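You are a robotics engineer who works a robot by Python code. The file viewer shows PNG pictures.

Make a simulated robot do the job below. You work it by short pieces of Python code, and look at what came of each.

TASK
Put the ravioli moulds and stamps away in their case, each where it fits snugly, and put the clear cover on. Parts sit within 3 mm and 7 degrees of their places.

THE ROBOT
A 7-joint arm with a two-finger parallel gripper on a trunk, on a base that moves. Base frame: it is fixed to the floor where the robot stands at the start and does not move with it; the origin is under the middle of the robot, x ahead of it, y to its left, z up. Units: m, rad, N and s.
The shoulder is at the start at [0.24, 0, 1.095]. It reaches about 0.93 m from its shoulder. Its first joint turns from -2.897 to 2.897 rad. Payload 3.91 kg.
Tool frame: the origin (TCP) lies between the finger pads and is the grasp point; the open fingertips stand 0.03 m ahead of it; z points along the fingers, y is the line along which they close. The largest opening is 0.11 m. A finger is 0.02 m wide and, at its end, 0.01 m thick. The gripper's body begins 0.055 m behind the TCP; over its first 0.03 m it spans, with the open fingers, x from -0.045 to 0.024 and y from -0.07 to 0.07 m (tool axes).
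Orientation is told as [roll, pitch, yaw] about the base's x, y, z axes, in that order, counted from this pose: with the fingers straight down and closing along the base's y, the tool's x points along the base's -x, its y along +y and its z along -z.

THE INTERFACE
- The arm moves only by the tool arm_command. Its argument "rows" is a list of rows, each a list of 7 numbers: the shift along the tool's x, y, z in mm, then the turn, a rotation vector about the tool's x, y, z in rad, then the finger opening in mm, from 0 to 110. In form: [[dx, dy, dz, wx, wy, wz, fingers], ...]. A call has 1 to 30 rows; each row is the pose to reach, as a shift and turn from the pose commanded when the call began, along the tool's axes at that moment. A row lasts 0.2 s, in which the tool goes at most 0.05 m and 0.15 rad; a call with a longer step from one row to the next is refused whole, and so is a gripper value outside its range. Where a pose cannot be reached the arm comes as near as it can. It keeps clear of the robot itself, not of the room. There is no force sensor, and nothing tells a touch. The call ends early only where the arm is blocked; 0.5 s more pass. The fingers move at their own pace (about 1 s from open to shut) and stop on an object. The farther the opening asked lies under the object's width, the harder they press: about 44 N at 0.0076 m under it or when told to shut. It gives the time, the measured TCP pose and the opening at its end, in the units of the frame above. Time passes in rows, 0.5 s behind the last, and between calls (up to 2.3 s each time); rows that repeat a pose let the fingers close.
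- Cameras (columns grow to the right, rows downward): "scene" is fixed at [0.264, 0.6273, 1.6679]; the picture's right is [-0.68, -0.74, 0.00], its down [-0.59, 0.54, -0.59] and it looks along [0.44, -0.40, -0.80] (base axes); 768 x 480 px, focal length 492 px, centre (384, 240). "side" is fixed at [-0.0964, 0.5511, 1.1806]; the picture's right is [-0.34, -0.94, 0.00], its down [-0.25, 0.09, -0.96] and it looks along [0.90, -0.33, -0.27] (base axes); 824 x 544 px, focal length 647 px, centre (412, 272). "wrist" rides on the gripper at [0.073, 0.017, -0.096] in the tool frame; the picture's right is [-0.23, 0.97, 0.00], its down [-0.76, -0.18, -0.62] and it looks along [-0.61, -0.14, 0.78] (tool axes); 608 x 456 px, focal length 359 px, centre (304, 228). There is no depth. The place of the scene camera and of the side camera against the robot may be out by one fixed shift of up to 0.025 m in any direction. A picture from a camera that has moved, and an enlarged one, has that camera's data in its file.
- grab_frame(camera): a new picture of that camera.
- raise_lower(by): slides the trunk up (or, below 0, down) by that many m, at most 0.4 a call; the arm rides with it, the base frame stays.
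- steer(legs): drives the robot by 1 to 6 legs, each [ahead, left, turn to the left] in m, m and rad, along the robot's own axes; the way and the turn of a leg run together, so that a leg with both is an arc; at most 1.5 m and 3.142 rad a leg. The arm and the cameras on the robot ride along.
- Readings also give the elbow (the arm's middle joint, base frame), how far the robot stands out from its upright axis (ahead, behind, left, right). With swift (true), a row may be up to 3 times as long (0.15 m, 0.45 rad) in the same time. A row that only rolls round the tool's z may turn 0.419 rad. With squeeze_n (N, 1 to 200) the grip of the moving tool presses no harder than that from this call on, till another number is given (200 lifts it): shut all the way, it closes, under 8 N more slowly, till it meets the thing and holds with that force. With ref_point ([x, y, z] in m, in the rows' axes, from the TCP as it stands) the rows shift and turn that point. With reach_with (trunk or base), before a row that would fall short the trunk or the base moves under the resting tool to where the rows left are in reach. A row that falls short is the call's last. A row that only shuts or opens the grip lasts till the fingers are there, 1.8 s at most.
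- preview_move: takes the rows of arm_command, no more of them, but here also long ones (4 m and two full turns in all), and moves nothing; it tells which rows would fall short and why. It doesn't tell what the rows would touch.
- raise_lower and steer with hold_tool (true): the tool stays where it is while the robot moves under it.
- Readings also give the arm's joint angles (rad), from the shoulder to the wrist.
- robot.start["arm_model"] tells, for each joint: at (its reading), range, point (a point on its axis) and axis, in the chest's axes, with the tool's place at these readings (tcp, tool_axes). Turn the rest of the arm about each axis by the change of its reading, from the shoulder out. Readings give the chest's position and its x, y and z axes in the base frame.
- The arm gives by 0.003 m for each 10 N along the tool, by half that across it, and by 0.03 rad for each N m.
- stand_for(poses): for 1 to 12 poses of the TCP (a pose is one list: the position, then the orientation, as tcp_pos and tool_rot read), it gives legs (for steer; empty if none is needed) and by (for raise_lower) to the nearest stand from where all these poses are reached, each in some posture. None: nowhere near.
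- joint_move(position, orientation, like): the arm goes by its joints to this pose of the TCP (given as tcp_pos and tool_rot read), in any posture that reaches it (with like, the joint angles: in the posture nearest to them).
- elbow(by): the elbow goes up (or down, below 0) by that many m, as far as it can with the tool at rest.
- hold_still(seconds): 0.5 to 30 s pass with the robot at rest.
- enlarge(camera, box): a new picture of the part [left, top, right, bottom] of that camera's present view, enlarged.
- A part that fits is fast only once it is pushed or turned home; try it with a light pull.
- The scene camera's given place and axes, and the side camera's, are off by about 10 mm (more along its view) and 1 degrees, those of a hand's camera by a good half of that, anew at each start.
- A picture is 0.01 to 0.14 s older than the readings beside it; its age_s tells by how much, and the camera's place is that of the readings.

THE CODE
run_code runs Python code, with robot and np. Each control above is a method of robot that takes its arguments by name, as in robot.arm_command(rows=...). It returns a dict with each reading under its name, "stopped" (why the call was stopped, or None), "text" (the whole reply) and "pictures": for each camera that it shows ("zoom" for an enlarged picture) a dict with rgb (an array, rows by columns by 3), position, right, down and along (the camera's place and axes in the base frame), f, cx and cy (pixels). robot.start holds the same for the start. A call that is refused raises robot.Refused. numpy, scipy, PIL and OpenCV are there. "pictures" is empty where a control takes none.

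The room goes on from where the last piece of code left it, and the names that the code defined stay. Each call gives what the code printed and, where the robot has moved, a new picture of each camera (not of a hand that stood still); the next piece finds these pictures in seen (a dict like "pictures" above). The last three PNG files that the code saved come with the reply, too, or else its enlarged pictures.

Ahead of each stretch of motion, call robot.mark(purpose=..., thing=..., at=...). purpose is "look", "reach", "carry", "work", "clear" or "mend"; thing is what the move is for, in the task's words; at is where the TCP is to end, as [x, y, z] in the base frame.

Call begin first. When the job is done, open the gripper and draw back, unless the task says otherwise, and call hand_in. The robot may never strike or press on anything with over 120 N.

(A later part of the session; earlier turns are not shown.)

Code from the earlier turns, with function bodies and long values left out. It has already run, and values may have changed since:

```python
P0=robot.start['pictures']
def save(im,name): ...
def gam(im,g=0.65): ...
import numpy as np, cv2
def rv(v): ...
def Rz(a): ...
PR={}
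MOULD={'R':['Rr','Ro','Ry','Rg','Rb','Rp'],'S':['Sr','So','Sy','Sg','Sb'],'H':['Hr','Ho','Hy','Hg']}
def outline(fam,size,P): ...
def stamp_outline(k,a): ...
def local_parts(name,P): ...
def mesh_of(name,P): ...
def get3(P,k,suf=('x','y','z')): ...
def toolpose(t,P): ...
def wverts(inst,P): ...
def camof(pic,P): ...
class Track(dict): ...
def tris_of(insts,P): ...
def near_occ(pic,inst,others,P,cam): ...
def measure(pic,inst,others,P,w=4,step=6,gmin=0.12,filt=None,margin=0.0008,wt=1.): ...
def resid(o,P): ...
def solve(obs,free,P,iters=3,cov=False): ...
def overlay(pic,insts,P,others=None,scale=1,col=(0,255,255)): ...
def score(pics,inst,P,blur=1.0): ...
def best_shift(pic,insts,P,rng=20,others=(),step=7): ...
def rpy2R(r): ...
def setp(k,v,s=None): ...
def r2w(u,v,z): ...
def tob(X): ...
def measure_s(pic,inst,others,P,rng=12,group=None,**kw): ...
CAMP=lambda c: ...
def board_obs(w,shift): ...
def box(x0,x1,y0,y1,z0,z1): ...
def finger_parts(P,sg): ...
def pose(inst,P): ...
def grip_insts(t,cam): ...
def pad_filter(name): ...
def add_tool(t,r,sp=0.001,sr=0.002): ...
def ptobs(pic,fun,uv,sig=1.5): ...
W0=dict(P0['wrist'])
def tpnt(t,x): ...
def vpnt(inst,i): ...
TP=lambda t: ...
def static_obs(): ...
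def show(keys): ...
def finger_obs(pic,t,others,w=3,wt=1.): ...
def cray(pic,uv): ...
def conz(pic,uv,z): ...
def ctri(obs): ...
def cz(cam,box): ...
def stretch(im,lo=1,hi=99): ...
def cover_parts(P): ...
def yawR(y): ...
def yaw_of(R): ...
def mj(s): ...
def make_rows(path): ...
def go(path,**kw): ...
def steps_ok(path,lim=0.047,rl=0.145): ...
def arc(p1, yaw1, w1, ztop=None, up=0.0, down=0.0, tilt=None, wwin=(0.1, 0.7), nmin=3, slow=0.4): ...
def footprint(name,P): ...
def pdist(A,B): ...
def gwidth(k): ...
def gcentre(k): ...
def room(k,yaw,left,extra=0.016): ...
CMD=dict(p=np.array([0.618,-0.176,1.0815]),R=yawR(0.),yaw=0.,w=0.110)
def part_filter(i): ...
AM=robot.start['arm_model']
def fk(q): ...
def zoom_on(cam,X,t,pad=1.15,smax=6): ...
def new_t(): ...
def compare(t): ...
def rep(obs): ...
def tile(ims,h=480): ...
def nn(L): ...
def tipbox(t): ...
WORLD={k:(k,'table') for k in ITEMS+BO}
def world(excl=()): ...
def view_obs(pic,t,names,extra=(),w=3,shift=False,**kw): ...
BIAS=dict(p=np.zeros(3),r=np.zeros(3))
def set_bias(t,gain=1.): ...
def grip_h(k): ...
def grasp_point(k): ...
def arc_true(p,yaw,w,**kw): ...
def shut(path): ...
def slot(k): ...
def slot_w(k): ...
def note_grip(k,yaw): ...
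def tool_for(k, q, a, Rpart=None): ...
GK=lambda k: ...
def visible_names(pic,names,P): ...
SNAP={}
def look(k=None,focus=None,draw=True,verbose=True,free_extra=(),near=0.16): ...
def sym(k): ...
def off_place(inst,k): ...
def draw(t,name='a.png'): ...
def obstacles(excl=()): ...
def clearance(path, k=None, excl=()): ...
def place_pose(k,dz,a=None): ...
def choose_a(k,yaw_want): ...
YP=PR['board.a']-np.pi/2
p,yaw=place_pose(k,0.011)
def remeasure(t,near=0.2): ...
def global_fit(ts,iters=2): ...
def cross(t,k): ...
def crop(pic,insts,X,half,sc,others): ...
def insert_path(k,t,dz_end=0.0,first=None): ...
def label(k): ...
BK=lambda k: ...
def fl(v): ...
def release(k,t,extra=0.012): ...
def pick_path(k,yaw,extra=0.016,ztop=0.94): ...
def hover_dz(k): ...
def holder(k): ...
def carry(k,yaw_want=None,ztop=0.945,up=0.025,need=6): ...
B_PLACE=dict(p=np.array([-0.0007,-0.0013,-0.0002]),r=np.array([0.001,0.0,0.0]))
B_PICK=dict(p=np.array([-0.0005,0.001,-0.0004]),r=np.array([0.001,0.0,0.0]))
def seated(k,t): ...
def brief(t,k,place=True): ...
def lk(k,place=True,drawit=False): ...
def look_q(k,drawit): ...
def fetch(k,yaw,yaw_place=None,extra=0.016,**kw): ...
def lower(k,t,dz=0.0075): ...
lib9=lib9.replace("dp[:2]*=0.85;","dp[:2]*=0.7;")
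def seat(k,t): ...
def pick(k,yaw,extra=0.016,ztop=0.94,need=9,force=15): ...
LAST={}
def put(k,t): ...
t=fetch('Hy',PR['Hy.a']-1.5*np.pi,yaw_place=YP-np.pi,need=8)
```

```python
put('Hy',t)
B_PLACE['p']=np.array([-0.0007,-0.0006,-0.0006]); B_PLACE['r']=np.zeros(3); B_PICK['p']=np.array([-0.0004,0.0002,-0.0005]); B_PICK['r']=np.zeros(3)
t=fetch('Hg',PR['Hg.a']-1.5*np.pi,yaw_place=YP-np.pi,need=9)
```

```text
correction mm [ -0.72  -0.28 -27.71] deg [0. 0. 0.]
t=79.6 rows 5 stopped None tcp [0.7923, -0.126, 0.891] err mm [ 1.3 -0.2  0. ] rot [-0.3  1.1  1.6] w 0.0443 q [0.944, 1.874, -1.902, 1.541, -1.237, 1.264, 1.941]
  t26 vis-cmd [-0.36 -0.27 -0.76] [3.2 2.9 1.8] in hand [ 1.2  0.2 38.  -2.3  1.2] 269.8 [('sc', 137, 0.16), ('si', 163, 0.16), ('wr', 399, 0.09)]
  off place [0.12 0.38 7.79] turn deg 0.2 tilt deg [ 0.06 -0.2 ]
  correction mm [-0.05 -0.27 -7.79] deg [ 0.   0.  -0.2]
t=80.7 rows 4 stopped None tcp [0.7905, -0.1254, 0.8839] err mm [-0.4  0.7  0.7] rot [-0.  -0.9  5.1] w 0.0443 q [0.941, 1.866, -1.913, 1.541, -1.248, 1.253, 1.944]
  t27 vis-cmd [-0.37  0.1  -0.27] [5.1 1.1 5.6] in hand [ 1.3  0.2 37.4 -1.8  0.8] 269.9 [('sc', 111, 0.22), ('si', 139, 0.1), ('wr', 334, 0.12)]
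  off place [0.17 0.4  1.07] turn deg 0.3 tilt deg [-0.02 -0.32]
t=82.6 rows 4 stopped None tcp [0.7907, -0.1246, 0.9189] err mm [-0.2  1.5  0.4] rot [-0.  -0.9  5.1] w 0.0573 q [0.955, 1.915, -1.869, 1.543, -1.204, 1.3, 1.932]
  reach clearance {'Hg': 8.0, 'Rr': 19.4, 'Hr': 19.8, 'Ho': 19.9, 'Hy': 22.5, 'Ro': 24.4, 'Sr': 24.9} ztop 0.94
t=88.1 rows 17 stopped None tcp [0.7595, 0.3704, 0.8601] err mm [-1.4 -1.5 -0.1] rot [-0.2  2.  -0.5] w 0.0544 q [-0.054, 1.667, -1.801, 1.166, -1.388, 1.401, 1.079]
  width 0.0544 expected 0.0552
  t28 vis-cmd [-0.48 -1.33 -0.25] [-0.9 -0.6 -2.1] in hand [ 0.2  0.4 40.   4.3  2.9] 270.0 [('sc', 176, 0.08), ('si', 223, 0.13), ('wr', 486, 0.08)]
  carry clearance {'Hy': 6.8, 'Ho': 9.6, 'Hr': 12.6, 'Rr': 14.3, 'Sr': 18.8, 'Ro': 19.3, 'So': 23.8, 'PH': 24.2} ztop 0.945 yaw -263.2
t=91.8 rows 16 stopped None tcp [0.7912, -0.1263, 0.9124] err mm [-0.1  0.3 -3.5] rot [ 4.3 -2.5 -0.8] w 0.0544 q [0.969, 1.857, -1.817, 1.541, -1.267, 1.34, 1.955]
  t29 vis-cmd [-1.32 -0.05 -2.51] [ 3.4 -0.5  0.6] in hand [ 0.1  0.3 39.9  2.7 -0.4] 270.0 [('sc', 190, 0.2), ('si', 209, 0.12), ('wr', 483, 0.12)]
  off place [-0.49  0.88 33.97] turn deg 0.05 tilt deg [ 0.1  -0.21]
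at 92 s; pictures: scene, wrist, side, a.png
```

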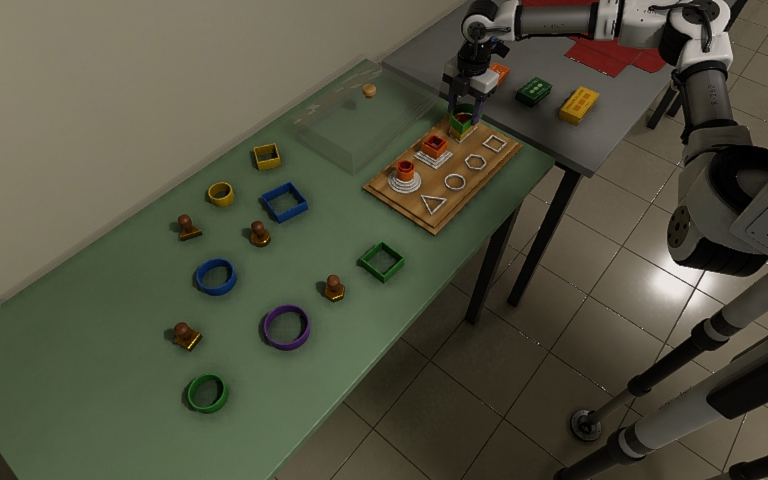

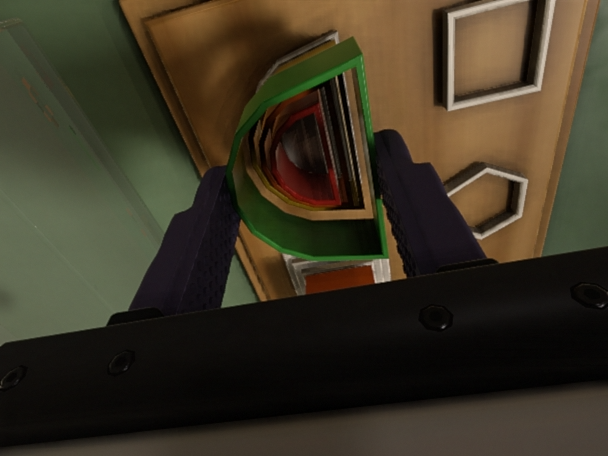

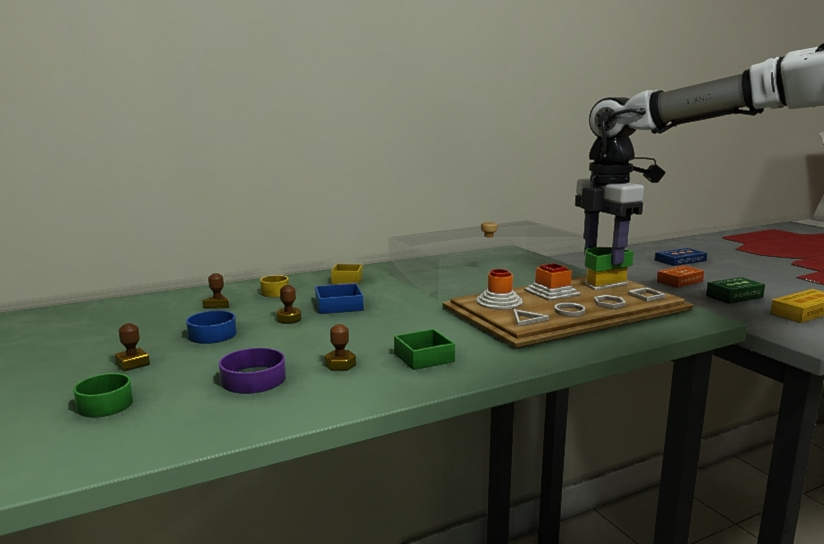

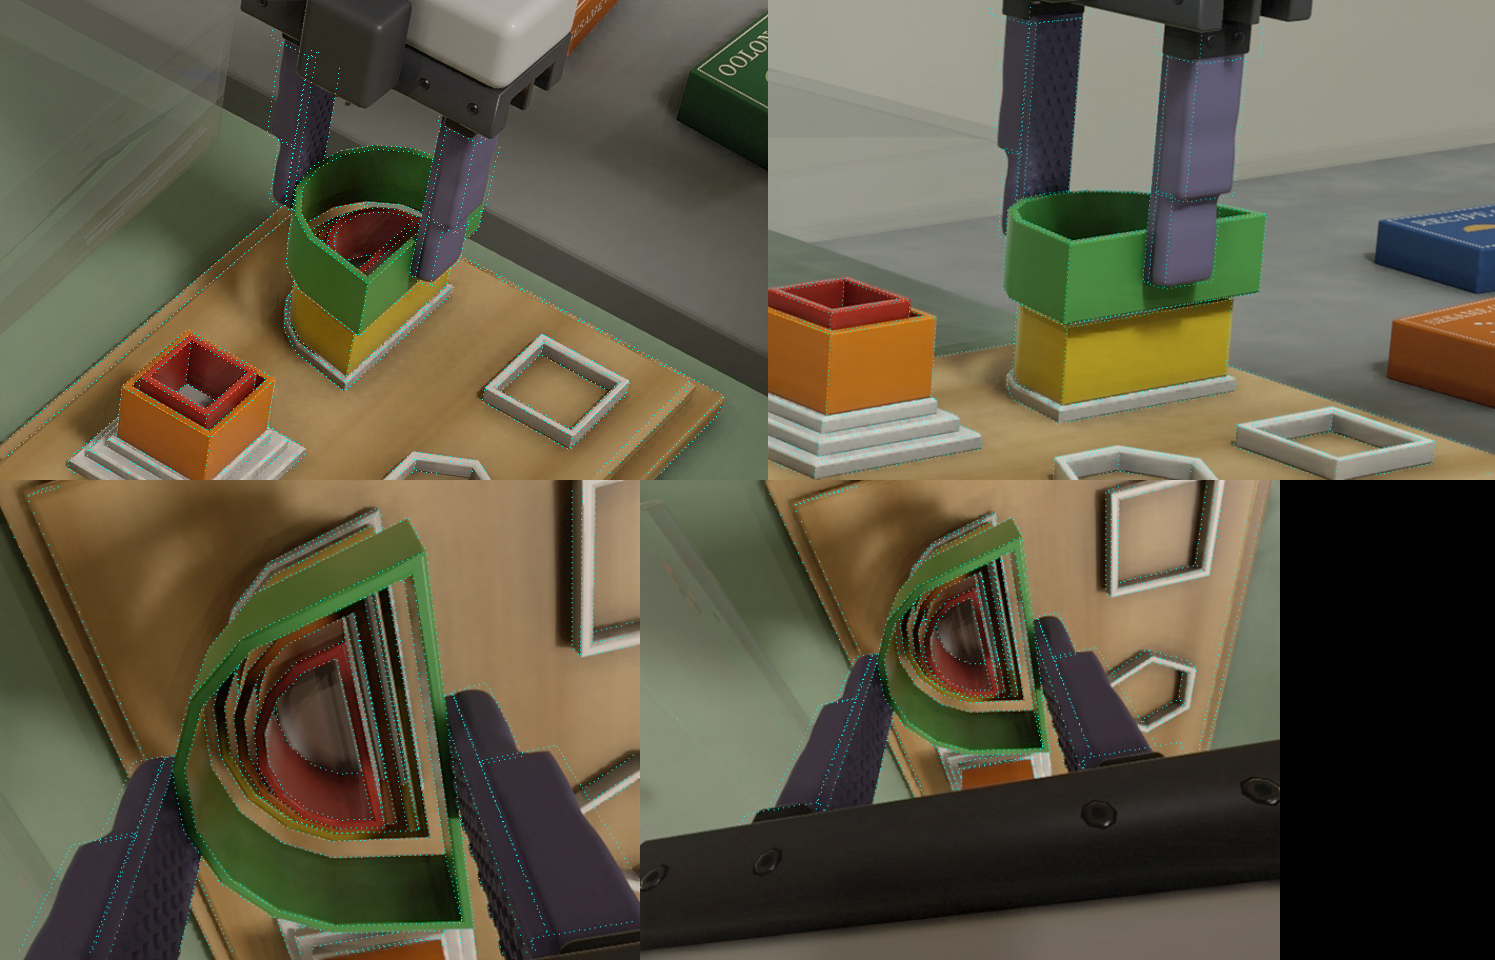

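```python
put('Hg',t)
Wc=dict(W0); im=cv2.resize(gam(W0['rgb'][130:270,220:340],0.5),None,fx=6,fy=6,interpolation=cv2.INTER_CUBIC); save(im,'a.png')
n=Rz(PR['board.a'])[:,0]
for uv in [(365,59),(0,303)]: print('table back',conz(P0['scene'],uv,PR['tz'])@n)
for uv in [(272,186),(272,190),(274,200)]: print('floor line',uv,conz(W0,uv,0)@n)
print('Sy',np.r_[PR['Sy.x'],PR['Sy.y'],0]@n)
p=cz('side',[430,420,700,544]); save(gam(p['rgb'],0.45),'b.png'); BB=p
```

```text
correction mm [  0.41  -0.57 -26.47] deg [ 0.    0.   -0.05]
t=93.1 rows 5 stopped None tcp [0.7911, -0.1264, 0.8892] err mm [-0.6  0.8 -0.2] rot [ 2.1 -0.8  2.1] w 0.0544 q [0.962, 1.826, -1.848, 1.545, -1.297, 1.307, 1.963]
  t30 vis-cmd [-1.63  0.5  -0.49] [1.4 0.  1.7] in hand [ 0.   0.3 40.3 -0.2  0.4] 270.0 [('sc', 168, 0.21), ('si', 171, 0.11), ('wr', 449, 0.08)]
  off place [-0.36  0.82  9.13] turn deg 0.08 tilt deg [-0.02 -0.06]
  correction mm [ 0.32 -0.54 -9.13] deg [ 0.    0.   -0.08]
t=94.1 rows 4 stopped None tcp [0.7919, -0.1281, 0.8799] err mm [-0.1 -0.3 -0.3] rot [ 4.4 -3.5  3.5] w 0.0544 q [0.962, 1.815, -1.857, 1.543, -1.307, 1.295, 1.962]
  t31 vis-cmd [-1.72 -0.29  0.73] [ 3.8 -1.7  2.6] in hand [ 0.   0.2 39.8 -1.2 -0.9] 270.1 [('sc', 130, 0.15), ('si', 174, 0.12), ('wr', 385, 0.11)]
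  off place [-0.16 -0.46  1.72] turn deg 0.16 tilt deg [-0.19 -0.25]
Traceback (most recent call last):
  File "code35", line 1, in <module>
    put('Hg',t)
    ~~~^^^^^^^^
  File "code31", line 16, in put
    t=seat(k,t); release(k,t); LAST['k']=k
  File "code30", line 4, in seat
    if not seated(k,t): draw(t); raise RuntimeError('not seated')
                                 ^^^^^^^^^^^^^^^^^^^^^^^^^^^^^^^^
RuntimeError: not seated
at 94 s; pictures: scene, wrist, side, a.png
```

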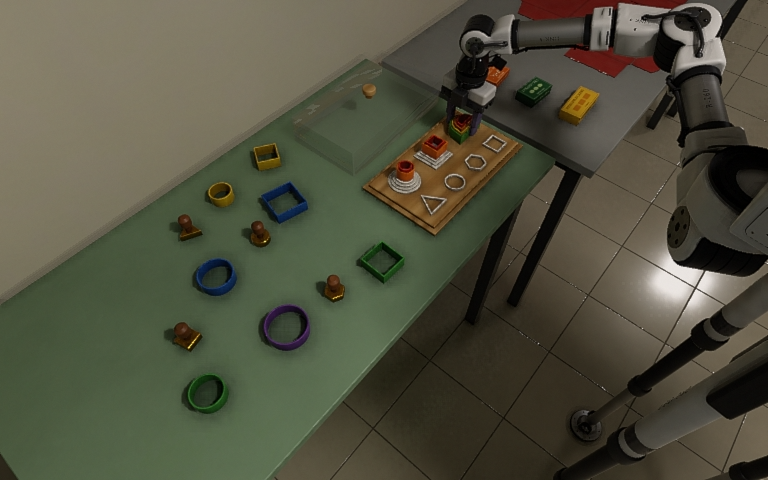

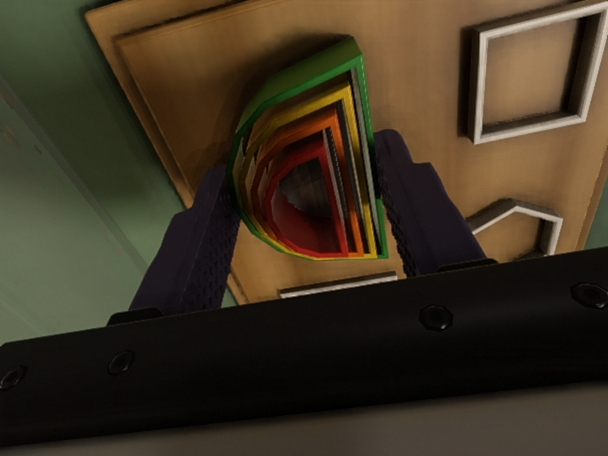

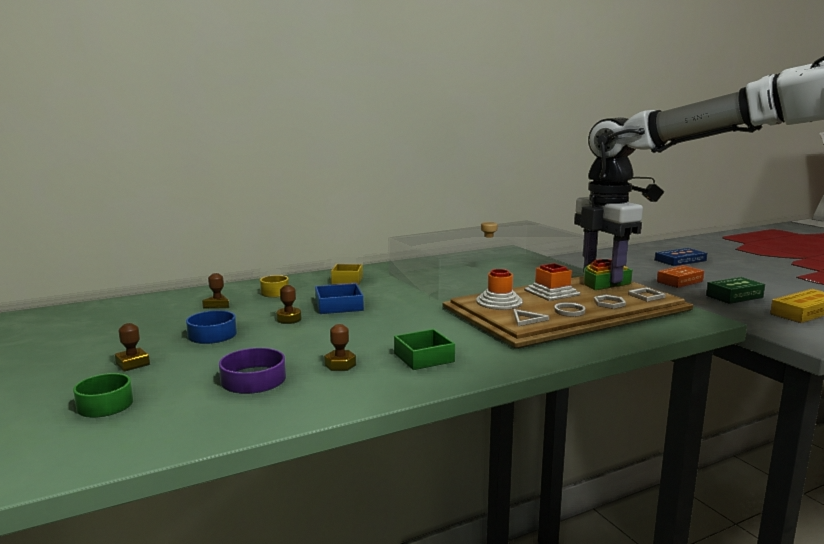

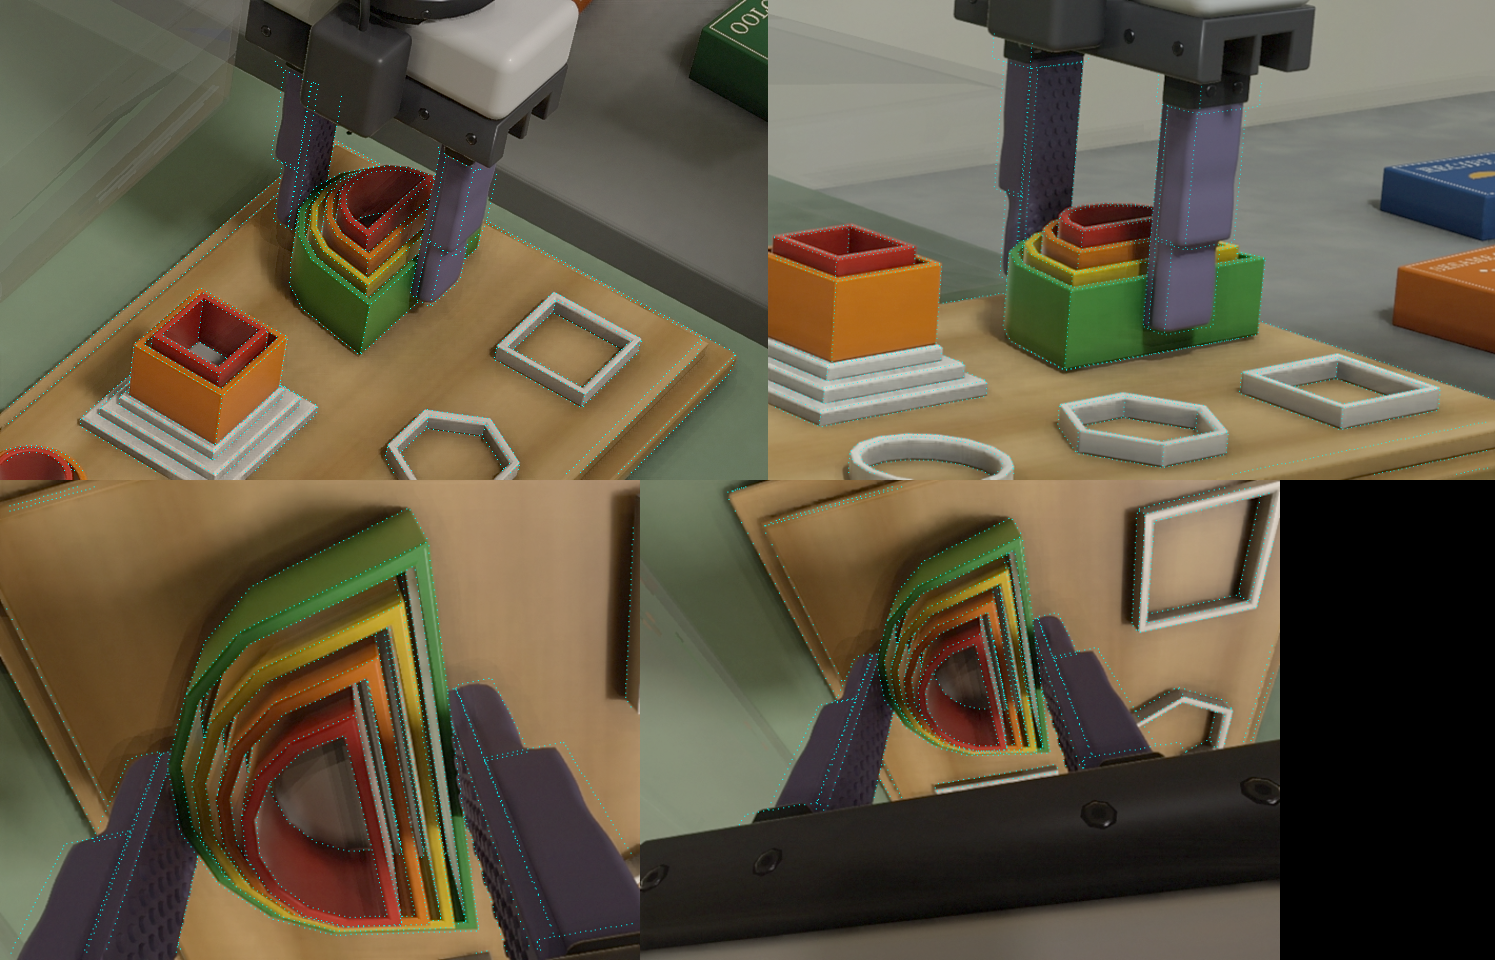

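```python
def seated(k,t):
    d,_,da,_,tl=off_place(SNAP[t]['held'][0],k); lim=1.3 if k[0]!='T' else 2.0
    return np.linalg.norm(d[:2])<lim*(1 if k[0] in 'RT' else 1.2) and d[2]<2.3 and abs(da)<3 and np.linalg.norm(tl)<1.5
def release(k,t,extra=0.012):
    q,Q=pose(SNAP[t]['held'][0],PR); p,R=pose(('board','table'),PR); d=R.T@(q-p); M=R.T@Q
    for a,v,s in zip(BK(k),[d[0],d[1],slot(k)[2],0,0,np.arctan2(M[1,0],M[0,0])],[0.001,0.001,0.002,0.02,0.02,0.03]): setp(a,v,s)
    top=PR['tz']+PR['b.z1']+(PR['k.z3'] if k[0]=='T' else (len(MOULD[k[0]])-1)*PR['sh']+PR['mh'])
    p0,R0=CMD['p'],CMD['R']; w=gwidth(k)+extra; gap=d[2]-slot(k)[2]; path=[]
    if gap>0.0013: p0=p0-[0,0,gap-0.0004]; path=[(p0,R0,0.0)]
    H=top+0.008+0.03-(p0[2]+BIAS['p'][2])
    path+=[(p0,R0,w)]+[(p0+[0,0,H*s],R0,w) for s in (0.2,0.65,1.0)]
    robot.mark(purpose='clear',thing=label(k),at=fl(path[-1][0]))
    go(path); WORLD[k]=(k,('board','b'+k))
release('Hg','t31'); LAST['k']='Hg'
im=cv2.resize(gam(W0['rgb'][130:270,220:340],0.5),None,fx=6,fy=6,interpolation=cv2.INTER_CUBIC); save(im,'a.png')
n=Rz(PR['board.a'])[:,0]
for uv in [(365,59),(0,303)]: print('table back',conz(P0['scene'],uv,PR['tz'])@n)
for uv in [(272,186),(272,190),(274,200)]: print('floor line',uv,conz(W0,uv,0)@n)
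print('Sy',np.r_[PR['Sy.x'],PR['Sy.y'],0]@n)
p=cz('side',[430,420,700,544]); save(gam(p['rgb'],0.45),'b.png'); BB=p
```

```text
t=95.9 rows 5 stopped None tcp [0.7902, -0.1272, 0.9184] err mm [-1.8  0.6 -0.3] rot [ 0.1 -1.   1.5] w 0.0675 q [0.97, 1.868, -1.813, 1.538, -1.258, 1.349, 1.951]
table back 1.1528488467739464
table back 1.1577890516616391
floor line (272, 186) 1.1607508806951878
floor line (272, 190) 1.1772554451531483
floor line (274, 200) 1.222437744788105
Sy 1.0581396904875704
at 96 s; pictures: scene, wrist, side, a.png, b.png
```

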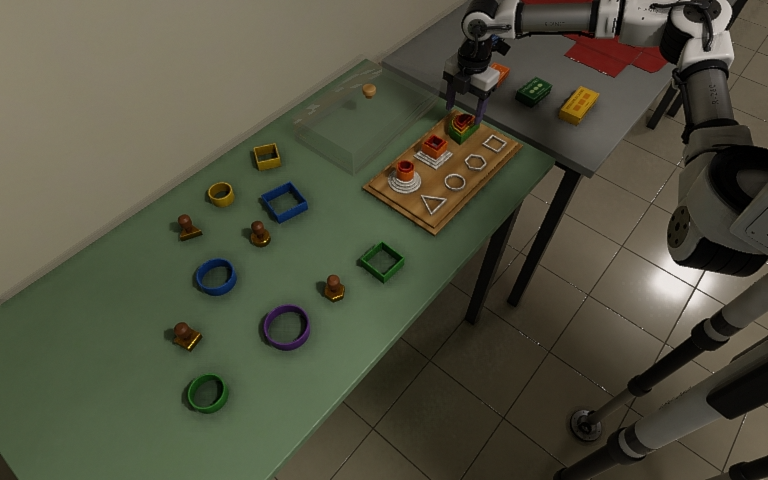

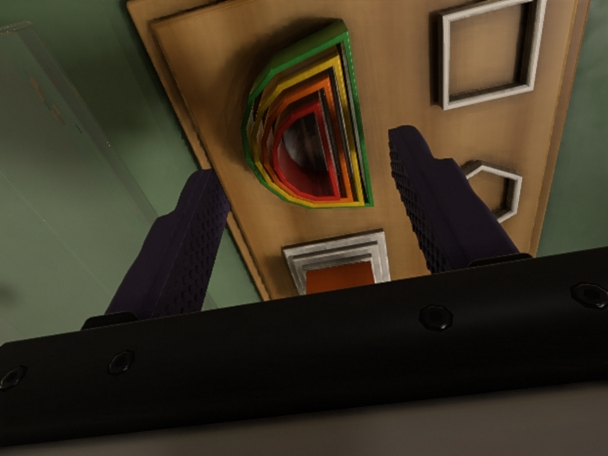

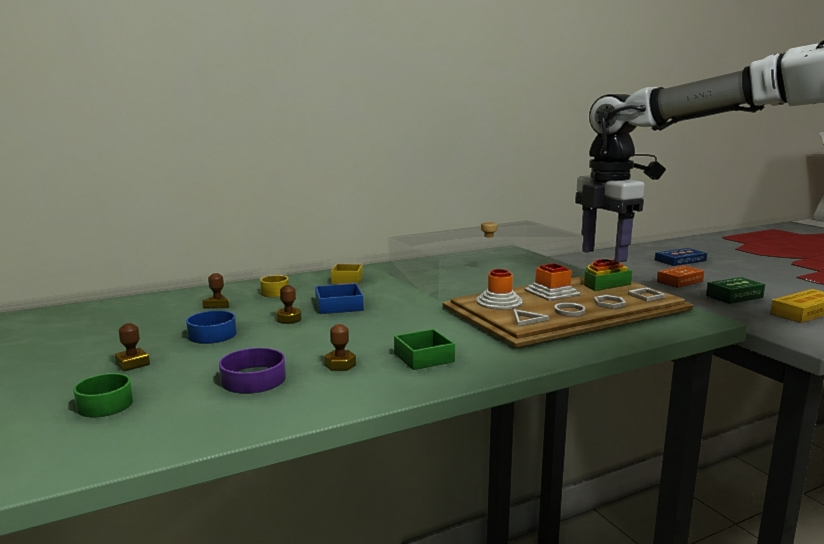

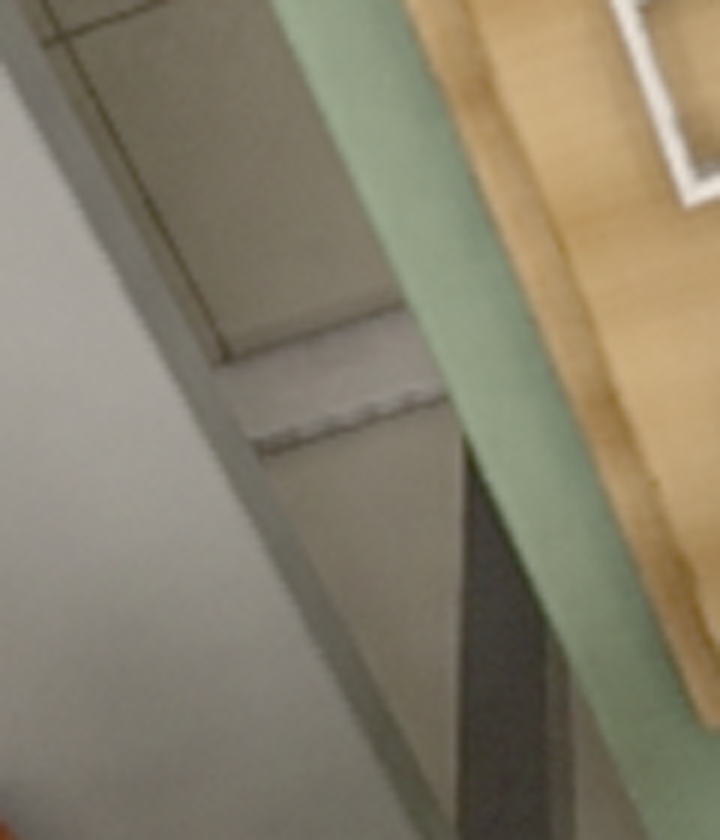

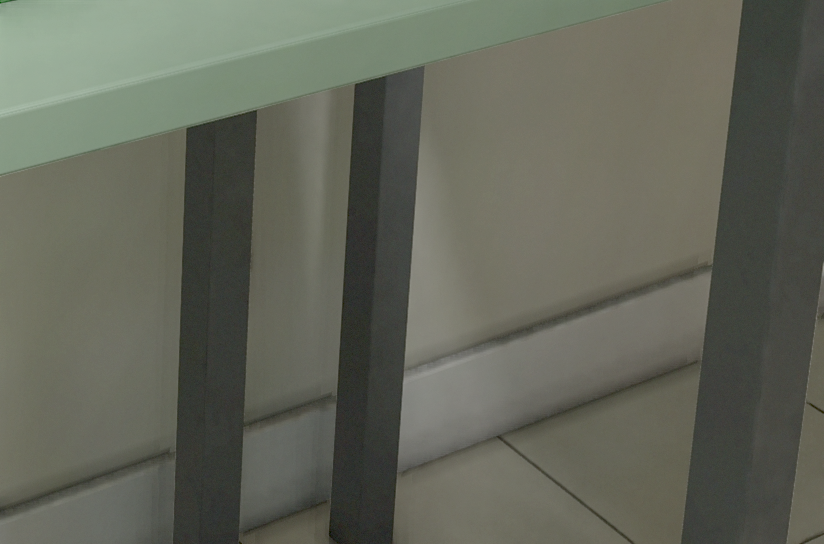

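```python
k='Sy'; ySy=PR['Sy.a']-np.pi; leg=np.array([0.17,0.105,0.0])
BIAS.update(B_PICK)
goal=grasp_point(k)-leg-[0.015,0,0]; goal[2]=0.955
path=arc_true(goal,ySy,gwidth(k)+0.016,ztop=0.955,up=0.003,down=0.0,slow=0.7)
print(np.degrees(ySy),np.round([q[0] for q in path],3),clearance(path),robot.preview_move(rows=make_rows(path))['text'])
assert min(list(clearance(path).values())+[99])>6
robot.mark(purpose='reach',thing=label(k),at=fl(grasp_point(k)))
r0=go(path)
r=robot.steer(legs=[fl(leg)]); print(r['text'])
b0=np.array(r0['robot x, y, heading']); b1=np.array(r['robot x, y, heading']); M=Rz(b1[2]-b0[2])
CMD['p']=np.r_[b1[:2],0]+M@(CMD['p']-np.r_[b0[:2],0]); CMD['R']=M@CMD['R']; CMD['yaw']+=b1[2]-b0[2]; CMD['last']=r
print(CMD['p'],r['tcp_pos'])
```

```text
-114.4883225322379 [[ 0.793 -0.125  0.928]
 [ 0.796 -0.109  0.937]
 [ 0.8   -0.09   0.942]
 [ 0.803 -0.073  0.945]
 [ 0.806 -0.058  0.947]
 [ 0.809 -0.043  0.948]
 [ 0.812 -0.03   0.95 ]
 [ 0.815 -0.016  0.951]
 [ 0.818 -0.003  0.951]
 [ 0.82   0.009  0.952]
 [ 0.823  0.022  0.953]
 [ 0.826  0.035  0.953]
 [ 0.828  0.049  0.954]
 [ 0.831  0.062  0.954]
 [ 0.834  0.077  0.955]
 [ 0.837  0.092  0.955]
 [ 0.841  0.109  0.955]
 [ 0.845  0.128  0.955]
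 [ 0.849  0.148  0.955]
 [ 0.85   0.155  0.955]] {'Ho': 21.8, 'Hr': 22.7, 'Hy': 23.3} every row is in reach
t=100.3 rows 20 stopped None tcp [0.8499, 0.1559, 0.9539] err mm [-0.2  0.7 -1.6] rot [ 0.7  6.3 -4.8] w 0.0675 q [0.351, 1.747, -1.651, 1.199, -1.374, 1.564, -0.3]
time: 102.2
tcp_pos: [1.0186, 0.2589, 0.9542]
tool_rot: [-0.006, -0.002, -2.003]
gripper_width: 0.0675
joint angles: [0.351, 1.747, -1.651, 1.199, -1.374, 1.562, -0.298]
elbow: [0.7524, 0.0132, 1.1587]
trunk travel left (down, up): [-0.611, 0.071]
robot x, y, heading: [0.1662, 0.1018, -0.001]
stands out: [0.923, 0.34, 0.34, 0.34]
chest position: [0.3081, 0.1032, 1.0955]
chest axes: [[1.0, 0.0001, -0.0005], [-0.0001, 1.0, -0.0002], [0.0005, 0.0002, 1.0]]
[1.0169 0.256  0.9555] [1.0186, 0.2589, 0.9542]
at 102 s; pictures: scene, wrist, side
```

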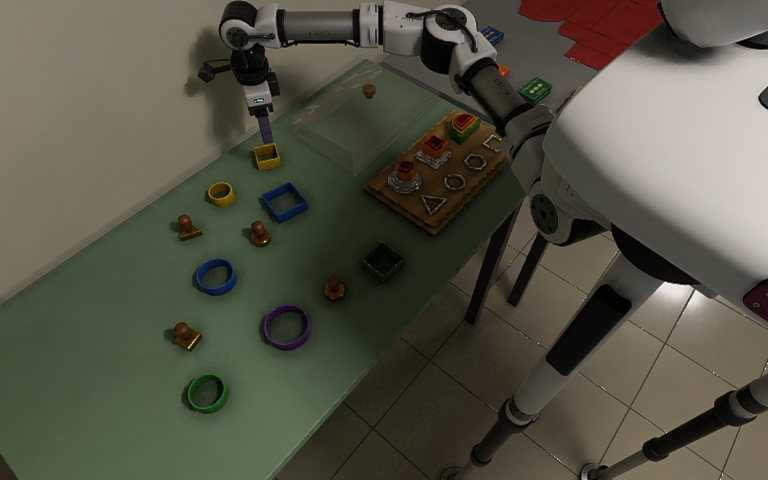

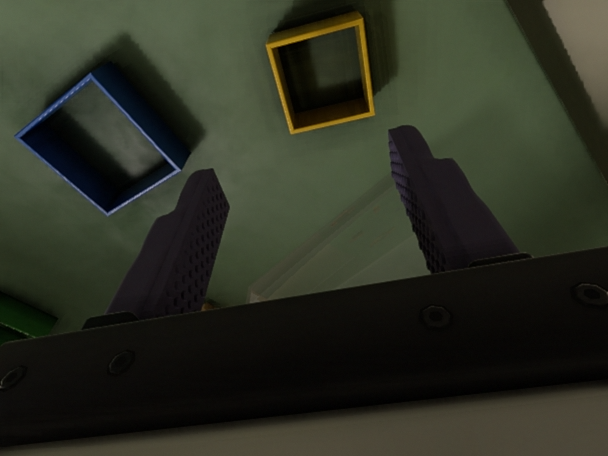

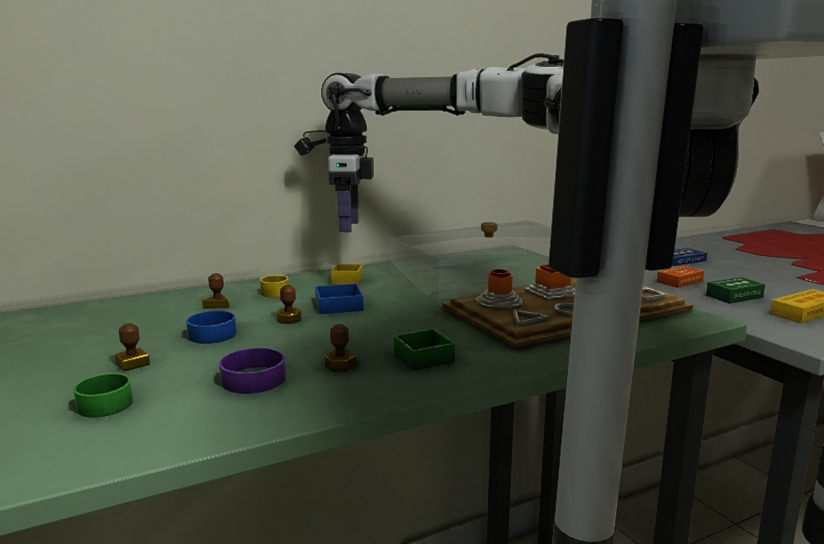

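```python
SIDE_MASK=np.array([[590,0],[562,18],[547,268],[560,280],[574,281],[556,544],[618,544],[640,275],[676,270],[682,222],[745,215],[765,60],[824,60],[824,0]],np.float32)
ARM={}
def seg_dist(C,D,a,b):
    # distance between rays (C,D) and the segment a-b
    best=np.full(len(D),9.)
    for s in np.linspace(0,1,14):
        v=a+(b-a)*s-C; best=np.minimum(best,np.linalg.norm(v-(D@v)[:,None]*D,axis=1))
    return best
def arm_pts(r):
    q=r['joint angles']; A=np.array(r['chest axes']).T; c=np.array(r['chest position']); out=[]
    for j in (1,3,5):
        p=np.array(AM['point'][j],float)
        for i in range(j-1,-1,-1):
            o=np.array(AM['point'][i]); p=o+rv(np.array(AM['axis'][i])/np.linalg.norm(AM['axis'][i])*(q[i]-AM['at'][i]))@(p-o)
        out.append(c+A@p)
    return out
def free_view(pic,p):
    c=pic['cam']
    if c=='wrist' or pic.get('t') not in ARM: return np.ones(len(p),bool)
    n=(p-[pic['cx'],pic['cy']])/pic['f']; k=np.ones(len(p),bool)
    if c=='side':
        uv=n*P0[c]['f']+[P0[c]['cx'],P0[c]['cy']]
        k&=np.array([cv2.pointPolygonTest(SIDE_MASK,(float(u),float(v)),True)<-1.5 for u,v in uv])
    C,R=camof(pic,PR)[:2]; D=np.c_[n,np.ones(len(n))]@R.T; D/=np.linalg.norm(D,axis=1)[:,None]
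    s,e,w=ARM[pic['t']]
    return k&(seg_dist(C,D,s,e)>0.058)&(seg_dist(C,D,e,w)>0.045)&(seg_dist(C,D,s,s+[0,0,0.08])>0.08)
_measure0=measure
def measure(pic,inst,others,P,filt=None,**kw):
    f=(lambda s,m,V:free_view(pic,s['p'])&filt(s,m,V)) if filt else (lambda s,m,V:free_view(pic,s['p']))
    return _measure0(pic,inst,others,P,filt=f,**kw)
_new_t0=new_t
def new_t():
    t,W=_new_t0(); ARM[t]=arm_pts(CMD['last']); return t,W
BIAS['p']=np.array([0.0015,0.0025,-0.001]); BIAS['r']=np.array([0,0,0.0])
t=look(None,'Sy',near=0.2)
```

```text
[('si', 'fP', 24, 0.38), ('wr', 'fP', 81, 0.14), ('wr', 'fN', 36, 0.03), ('wr', 'Sb', 72, 0.16), ('wr', 'Sy', 366, 0.08), ('wr', 'Sb', 208, 0.2), ('wr', 'Sy', 178, 0.15)]
  t32 read - cmd [ 1.75  2.92 -1.3 ] [ 0.7  6.3 -2.8]
  t32 cam - cmd [ 1.89  3.13 -0.06] [-1.1  3.9 -2.3]
  t32 fk - cmd [ 1.87  3.59 -1.77] [ 1.6  3.8 -3.3]
  t32 vis - cmd [ 2.34  2.13 -1.43] [-0.   4.2  0.4]
at 102 s; pictures: a.png
```

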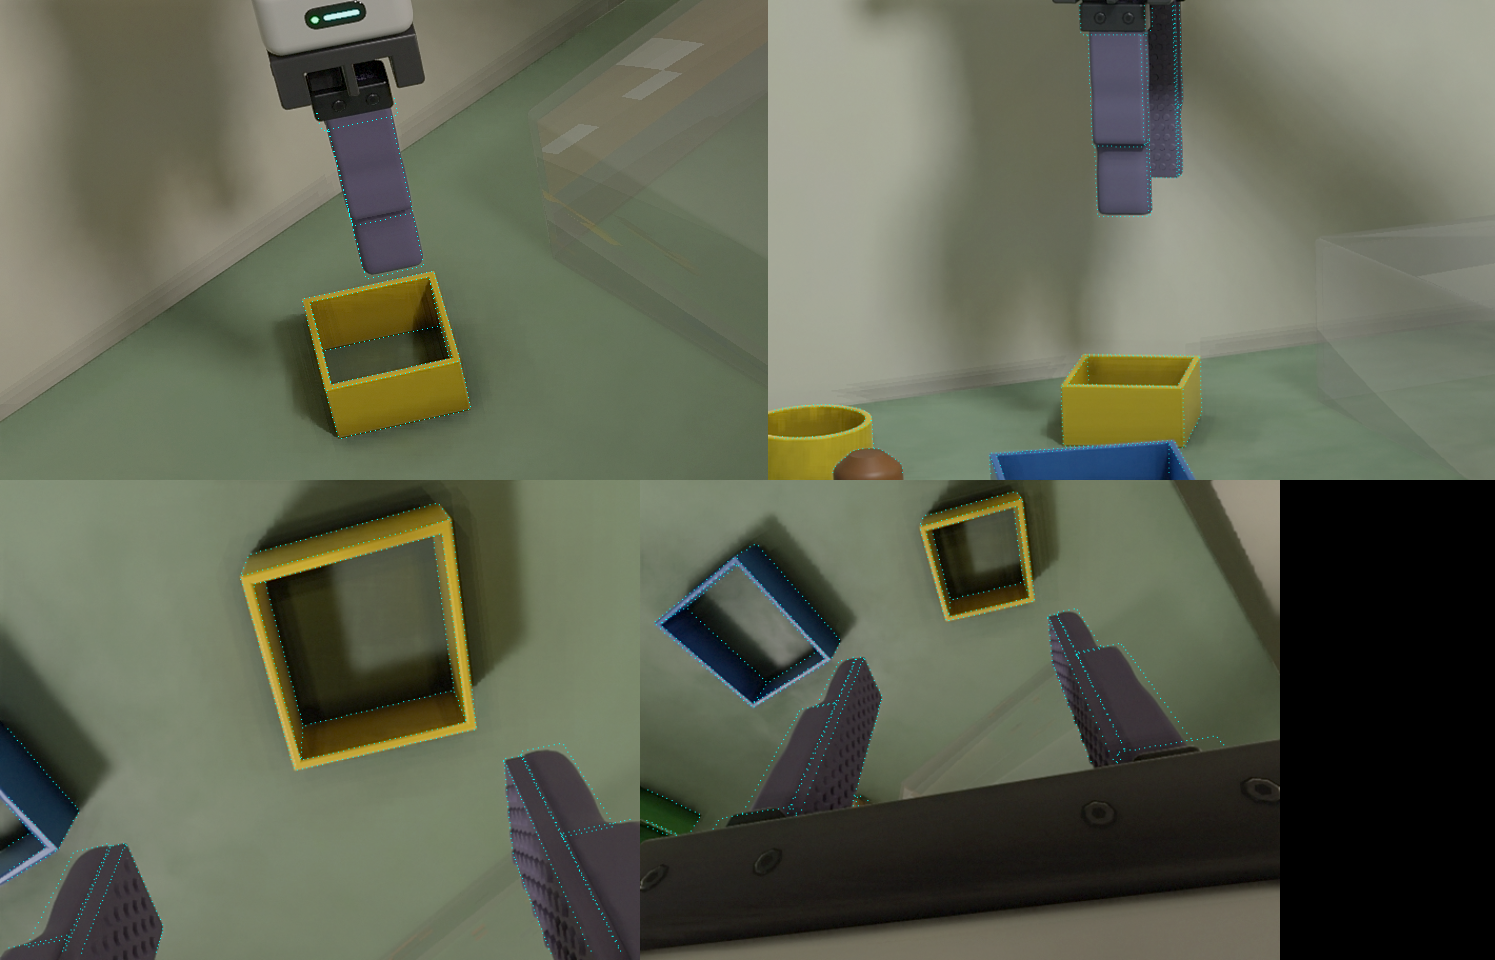

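```python
CMD['p']=np.array([1.0188,0.2588,CMD['p'][2]]); CMD['R']=Rz(0.0015)@CMD['R']; CMD['yaw']+=0.0015
B_PICK['p']=np.array([0.0002,-0.0003,-0.0008]); B_PLACE['p']=np.array([-0.0005,-0.0006,-0.0006])
BIAS.update(B_PICK); k='Sy'
path=shut(arc_true(grasp_point(k),ySy,CMD['w'],down=0.03)); print(np.round([q[0] for q in path],4),clearance(path[:-1]))
r=go(path,squeeze_n=15); note_grip(k,ySy); assert abs(r['gripper_width']-gwidth(k))<0.003
t=lk(k,False)
BIAS.update(B_PLACE); carry(k,need=14,up=0.035); t=lk(k,drawit=True); cross(t,k)
```

```text
[[1.0297 0.2601 0.9427]
 [1.0345 0.2607 0.8972]
 [1.0345 0.2607 0.8687]
 [1.0345 0.2607 0.8605]
 [1.0345 0.2607 0.8605]] {'Sy': 8.0}
t=105.0 rows 5 stopped None tcp [1.0333, 0.2607, 0.8608] err mm [-1.2  0.   0.3] rot [ 2.5  5.5 -4.8] w 0.0501 q [0.307, 1.618, -1.733, 1.121, -1.452, 1.447, -0.335]
  t33 vis-cmd [-0.19 -0.81  0.55] [ 2.   3.2 -2.9] in hand [ 0.6  0.2 41.2  3.8  2.4] 180.1 [('sc', 142, 0.13), ('si', 131, 0.1), ('wr', 570, 0.03)]
  carry clearance {'So': 6.5, 'Sr': 9.5, 'cover': 15.9, 'PS': 24.8} ztop 0.951 yaw -83.3
t=108.0 rows 13 stopped None tcp [0.7753, -0.0187, 0.9267] err mm [-1.8  0.5 -0.3] rot [ 1.8  2.2 -3.5] w 0.0501 q [1.429, 1.73, -1.546, 2.203, -1.426, 1.496, -0.913]
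  t34 vis-cmd [-2.79  0.14 -0.4 ] [ 4.3  2.5 -2.3] in hand [ 0.5  0.1 41.4  7.7  1.6] 180.0 [('sc', 187, 0.19), ('si', 77, 0.22), ('wr', 446, 0.1)]
  off place [-2.35  1.   35.84] turn deg -0.15 tilt deg [-0.33 -0.35]
fixed (array([-2.36,  0.87, 35.76]), 'turn deg', -0.03, 'tilt deg', array([-0.46, -0.46])) [ 0.33  0.06 41.39]
wrist (array([-2.34,  1.04, 35.8 ]), 'turn deg', -0.15, 'tilt deg', array([-0.31, -0.29])) [ 0.45  0.15 41.37]
wrist noboard (array([-2.33,  1.05, 35.83]), 'turn deg', -0.11, 'tilt deg', array([-0.28, -0.28])) [ 0.45  0.15 41.37]
at 108 s; pictures: scene, wrist, side, a.png
```

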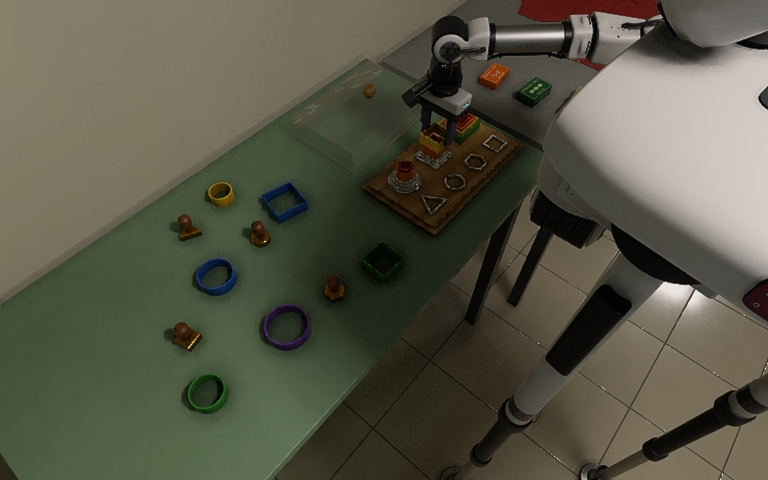

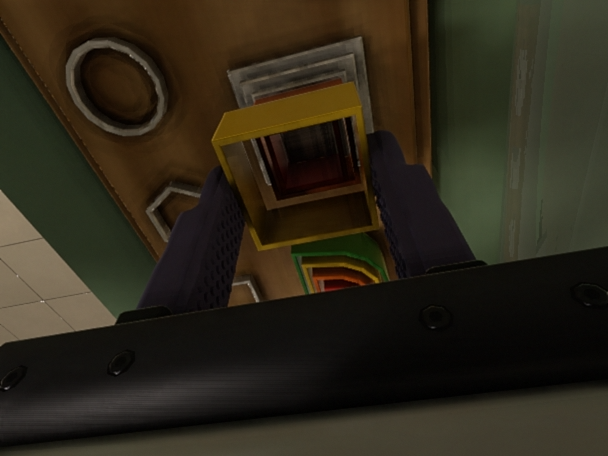

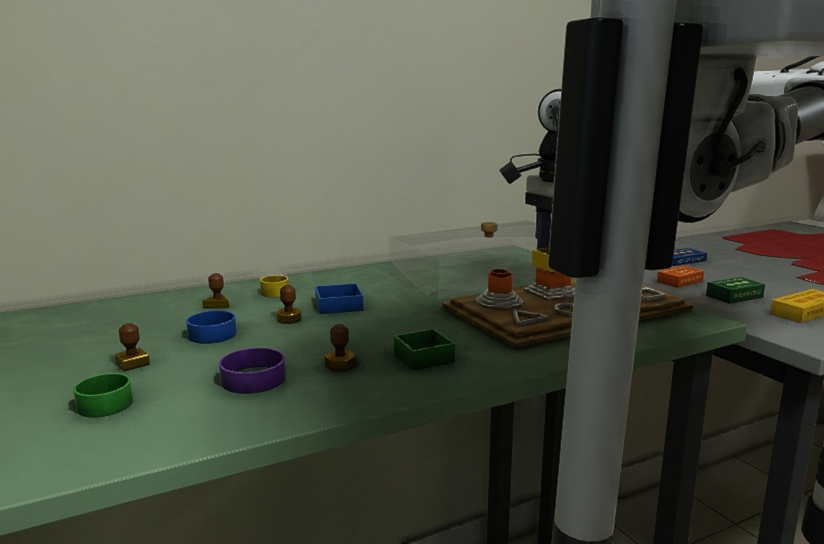

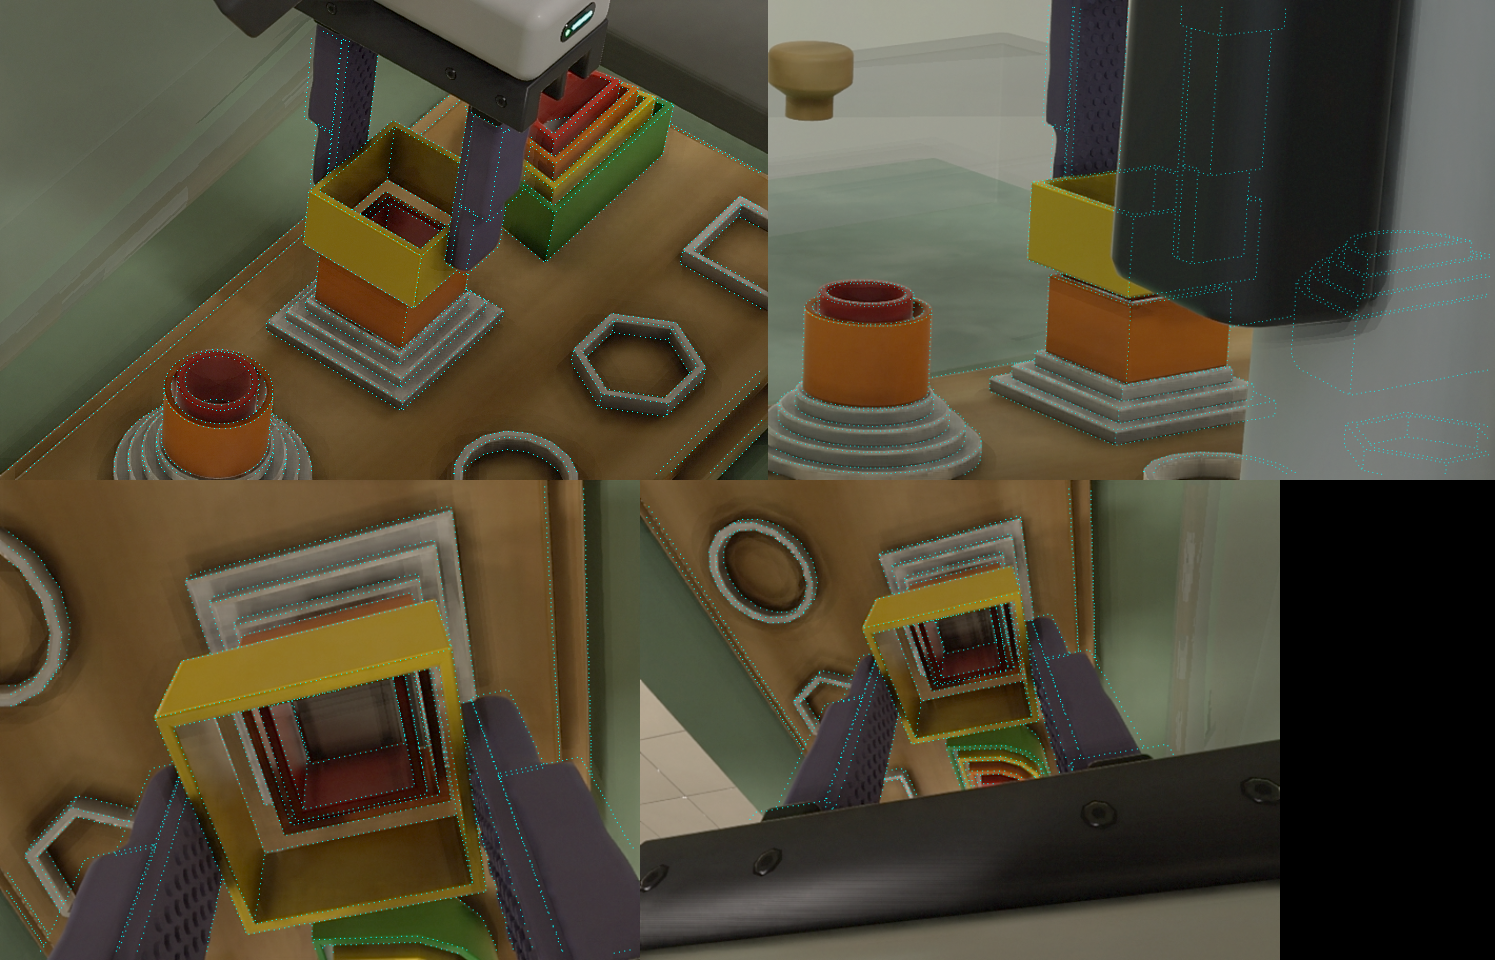

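```python
lib9=lib9.replace("dp[:2]*=0.7;","dp[:2]*=(0.9 if dz_end>0.003 else 0.7);"); exec(lib9)
put('Sy',t)
B_PLACE['p']=np.array([-0.0017,-0.0002,-0.0005]); B_PICK['p']=np.array([-0.001,0.0,-0.0003]); B_PLACE['r']=np.array([0.001,0.002,-0.001]); B_PICK['r']=np.array([0.001,0.002,-0.001])
t=fetch('Sg',PR['Sg.a']-np.pi/2,need=9)
```

```text
correction mm [  2.21  -0.65 -28.34] deg [0.   0.   0.15]
t=109.5 rows 5 stopped None tcp [0.7761, -0.0186, 0.8985] err mm [-3.2  1.3 -0.1] rot [ 1.8  2.2 -7.1] w 0.0501 q [1.415, 1.698, -1.616, 2.201, -1.492, 1.461, -0.906]
  t35 vis-cmd [-2.39  1.11 -0.96] [ 3.3  6.2 -6.3] in hand [ 0.7  0.2 41.4  5.6  4.9] 180.0 [('sc', 158, 0.15), ('si', 129, 0.09), ('wr', 418, 0.06)]
  off place [0.2  1.2  6.96] turn deg -0.26 tilt deg [ 0.01 -0.51]
  correction mm [-0.03 -0.85 -6.96] deg [0.   0.   0.26]
t=110.7 rows 4 stopped None tcp [0.778, -0.0194, 0.8918] err mm [-1.3  1.3  0.1] rot [ 0.9  1.1 -4.7] w 0.0501 q [1.415, 1.689, -1.63, 2.199, -1.508, 1.454, -0.916]
  t36 vis-cmd [-2.21  0.5  -0.65] [ 2.9  4.8 -1.4] in hand [ 0.5  0.2 41.1  6.5  2.4] 180.0 [('sc', 117, 0.2), ('si', 108, 0.08), ('wr', 317, 0.15)]
  off place [ 0.2  -0.42  0.55] turn deg 0.23 tilt deg [-0.12 -0.34]
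t=112.6 rows 4 stopped None tcp [0.7799, -0.0182, 0.9245] err mm [0.6 2.5 0.8] rot [ 0.9  1.1 -4.7] w 0.0631 q [1.419, 1.71, -1.553, 2.19, -1.445, 1.503, -0.923]
  reach clearance {'Sg': 7.9, 'Sr': 19.0, 'So': 19.4, 'Rr': 19.7, 'Sy': 22.3, 'Ro': 24.6} ztop 0.94
t=117.1 rows 12 stopped None tcp [0.6463, 0.2628, 0.8605] err mm [-0.3  2.6  0.5] rot [1.9 3.1 0.2] w 0.06 q [0.637, 1.777, -1.763, 2.519, -1.606, 1.29, 0.215]
  width 0.06 expected 0.0607
  t37 vis-cmd [-0.32  1.6   0.37] [ 1.5  3.  -3.4] in hand [-1.6  0.1 40.9 -2.9  0.4] 89.8 [('sc', 182, 0.14), ('si', 279, 0.15), ('wr', 584, 0.08)]
  carry clearance {'Sy': 6.8, 'So': 9.2, 'Sr': 11.4, 'Rr': 13.3, 'Ro': 18.2, 'PS': 24.2} ztop 0.945 yaw -83.1
t=119.7 rows 11 stopped None tcp [0.7791, -0.0157, 0.921] err mm [ 0.9  1.7 -0.6] rot [-0.1  2.9 -4.6] w 0.0602 q [1.415, 1.714, -1.566, 2.199, -1.45, 1.492, -0.908]
  t38 vis-cmd [-1.09  0.83 -1.49] [ 4.9  4.5 -4. ] in hand [-1.7  0.1 40.4  0.3 -2.8] 89.7 [('sc', 220, 0.2), ('si', 111, 0.19), ('wr', 523, 0.13)]
  off place [ 0.67  1.04 35.24] turn deg -0.36 tilt deg [ 0.1  -0.08]
at 120 s; pictures: scene, wrist, side, a.png
```

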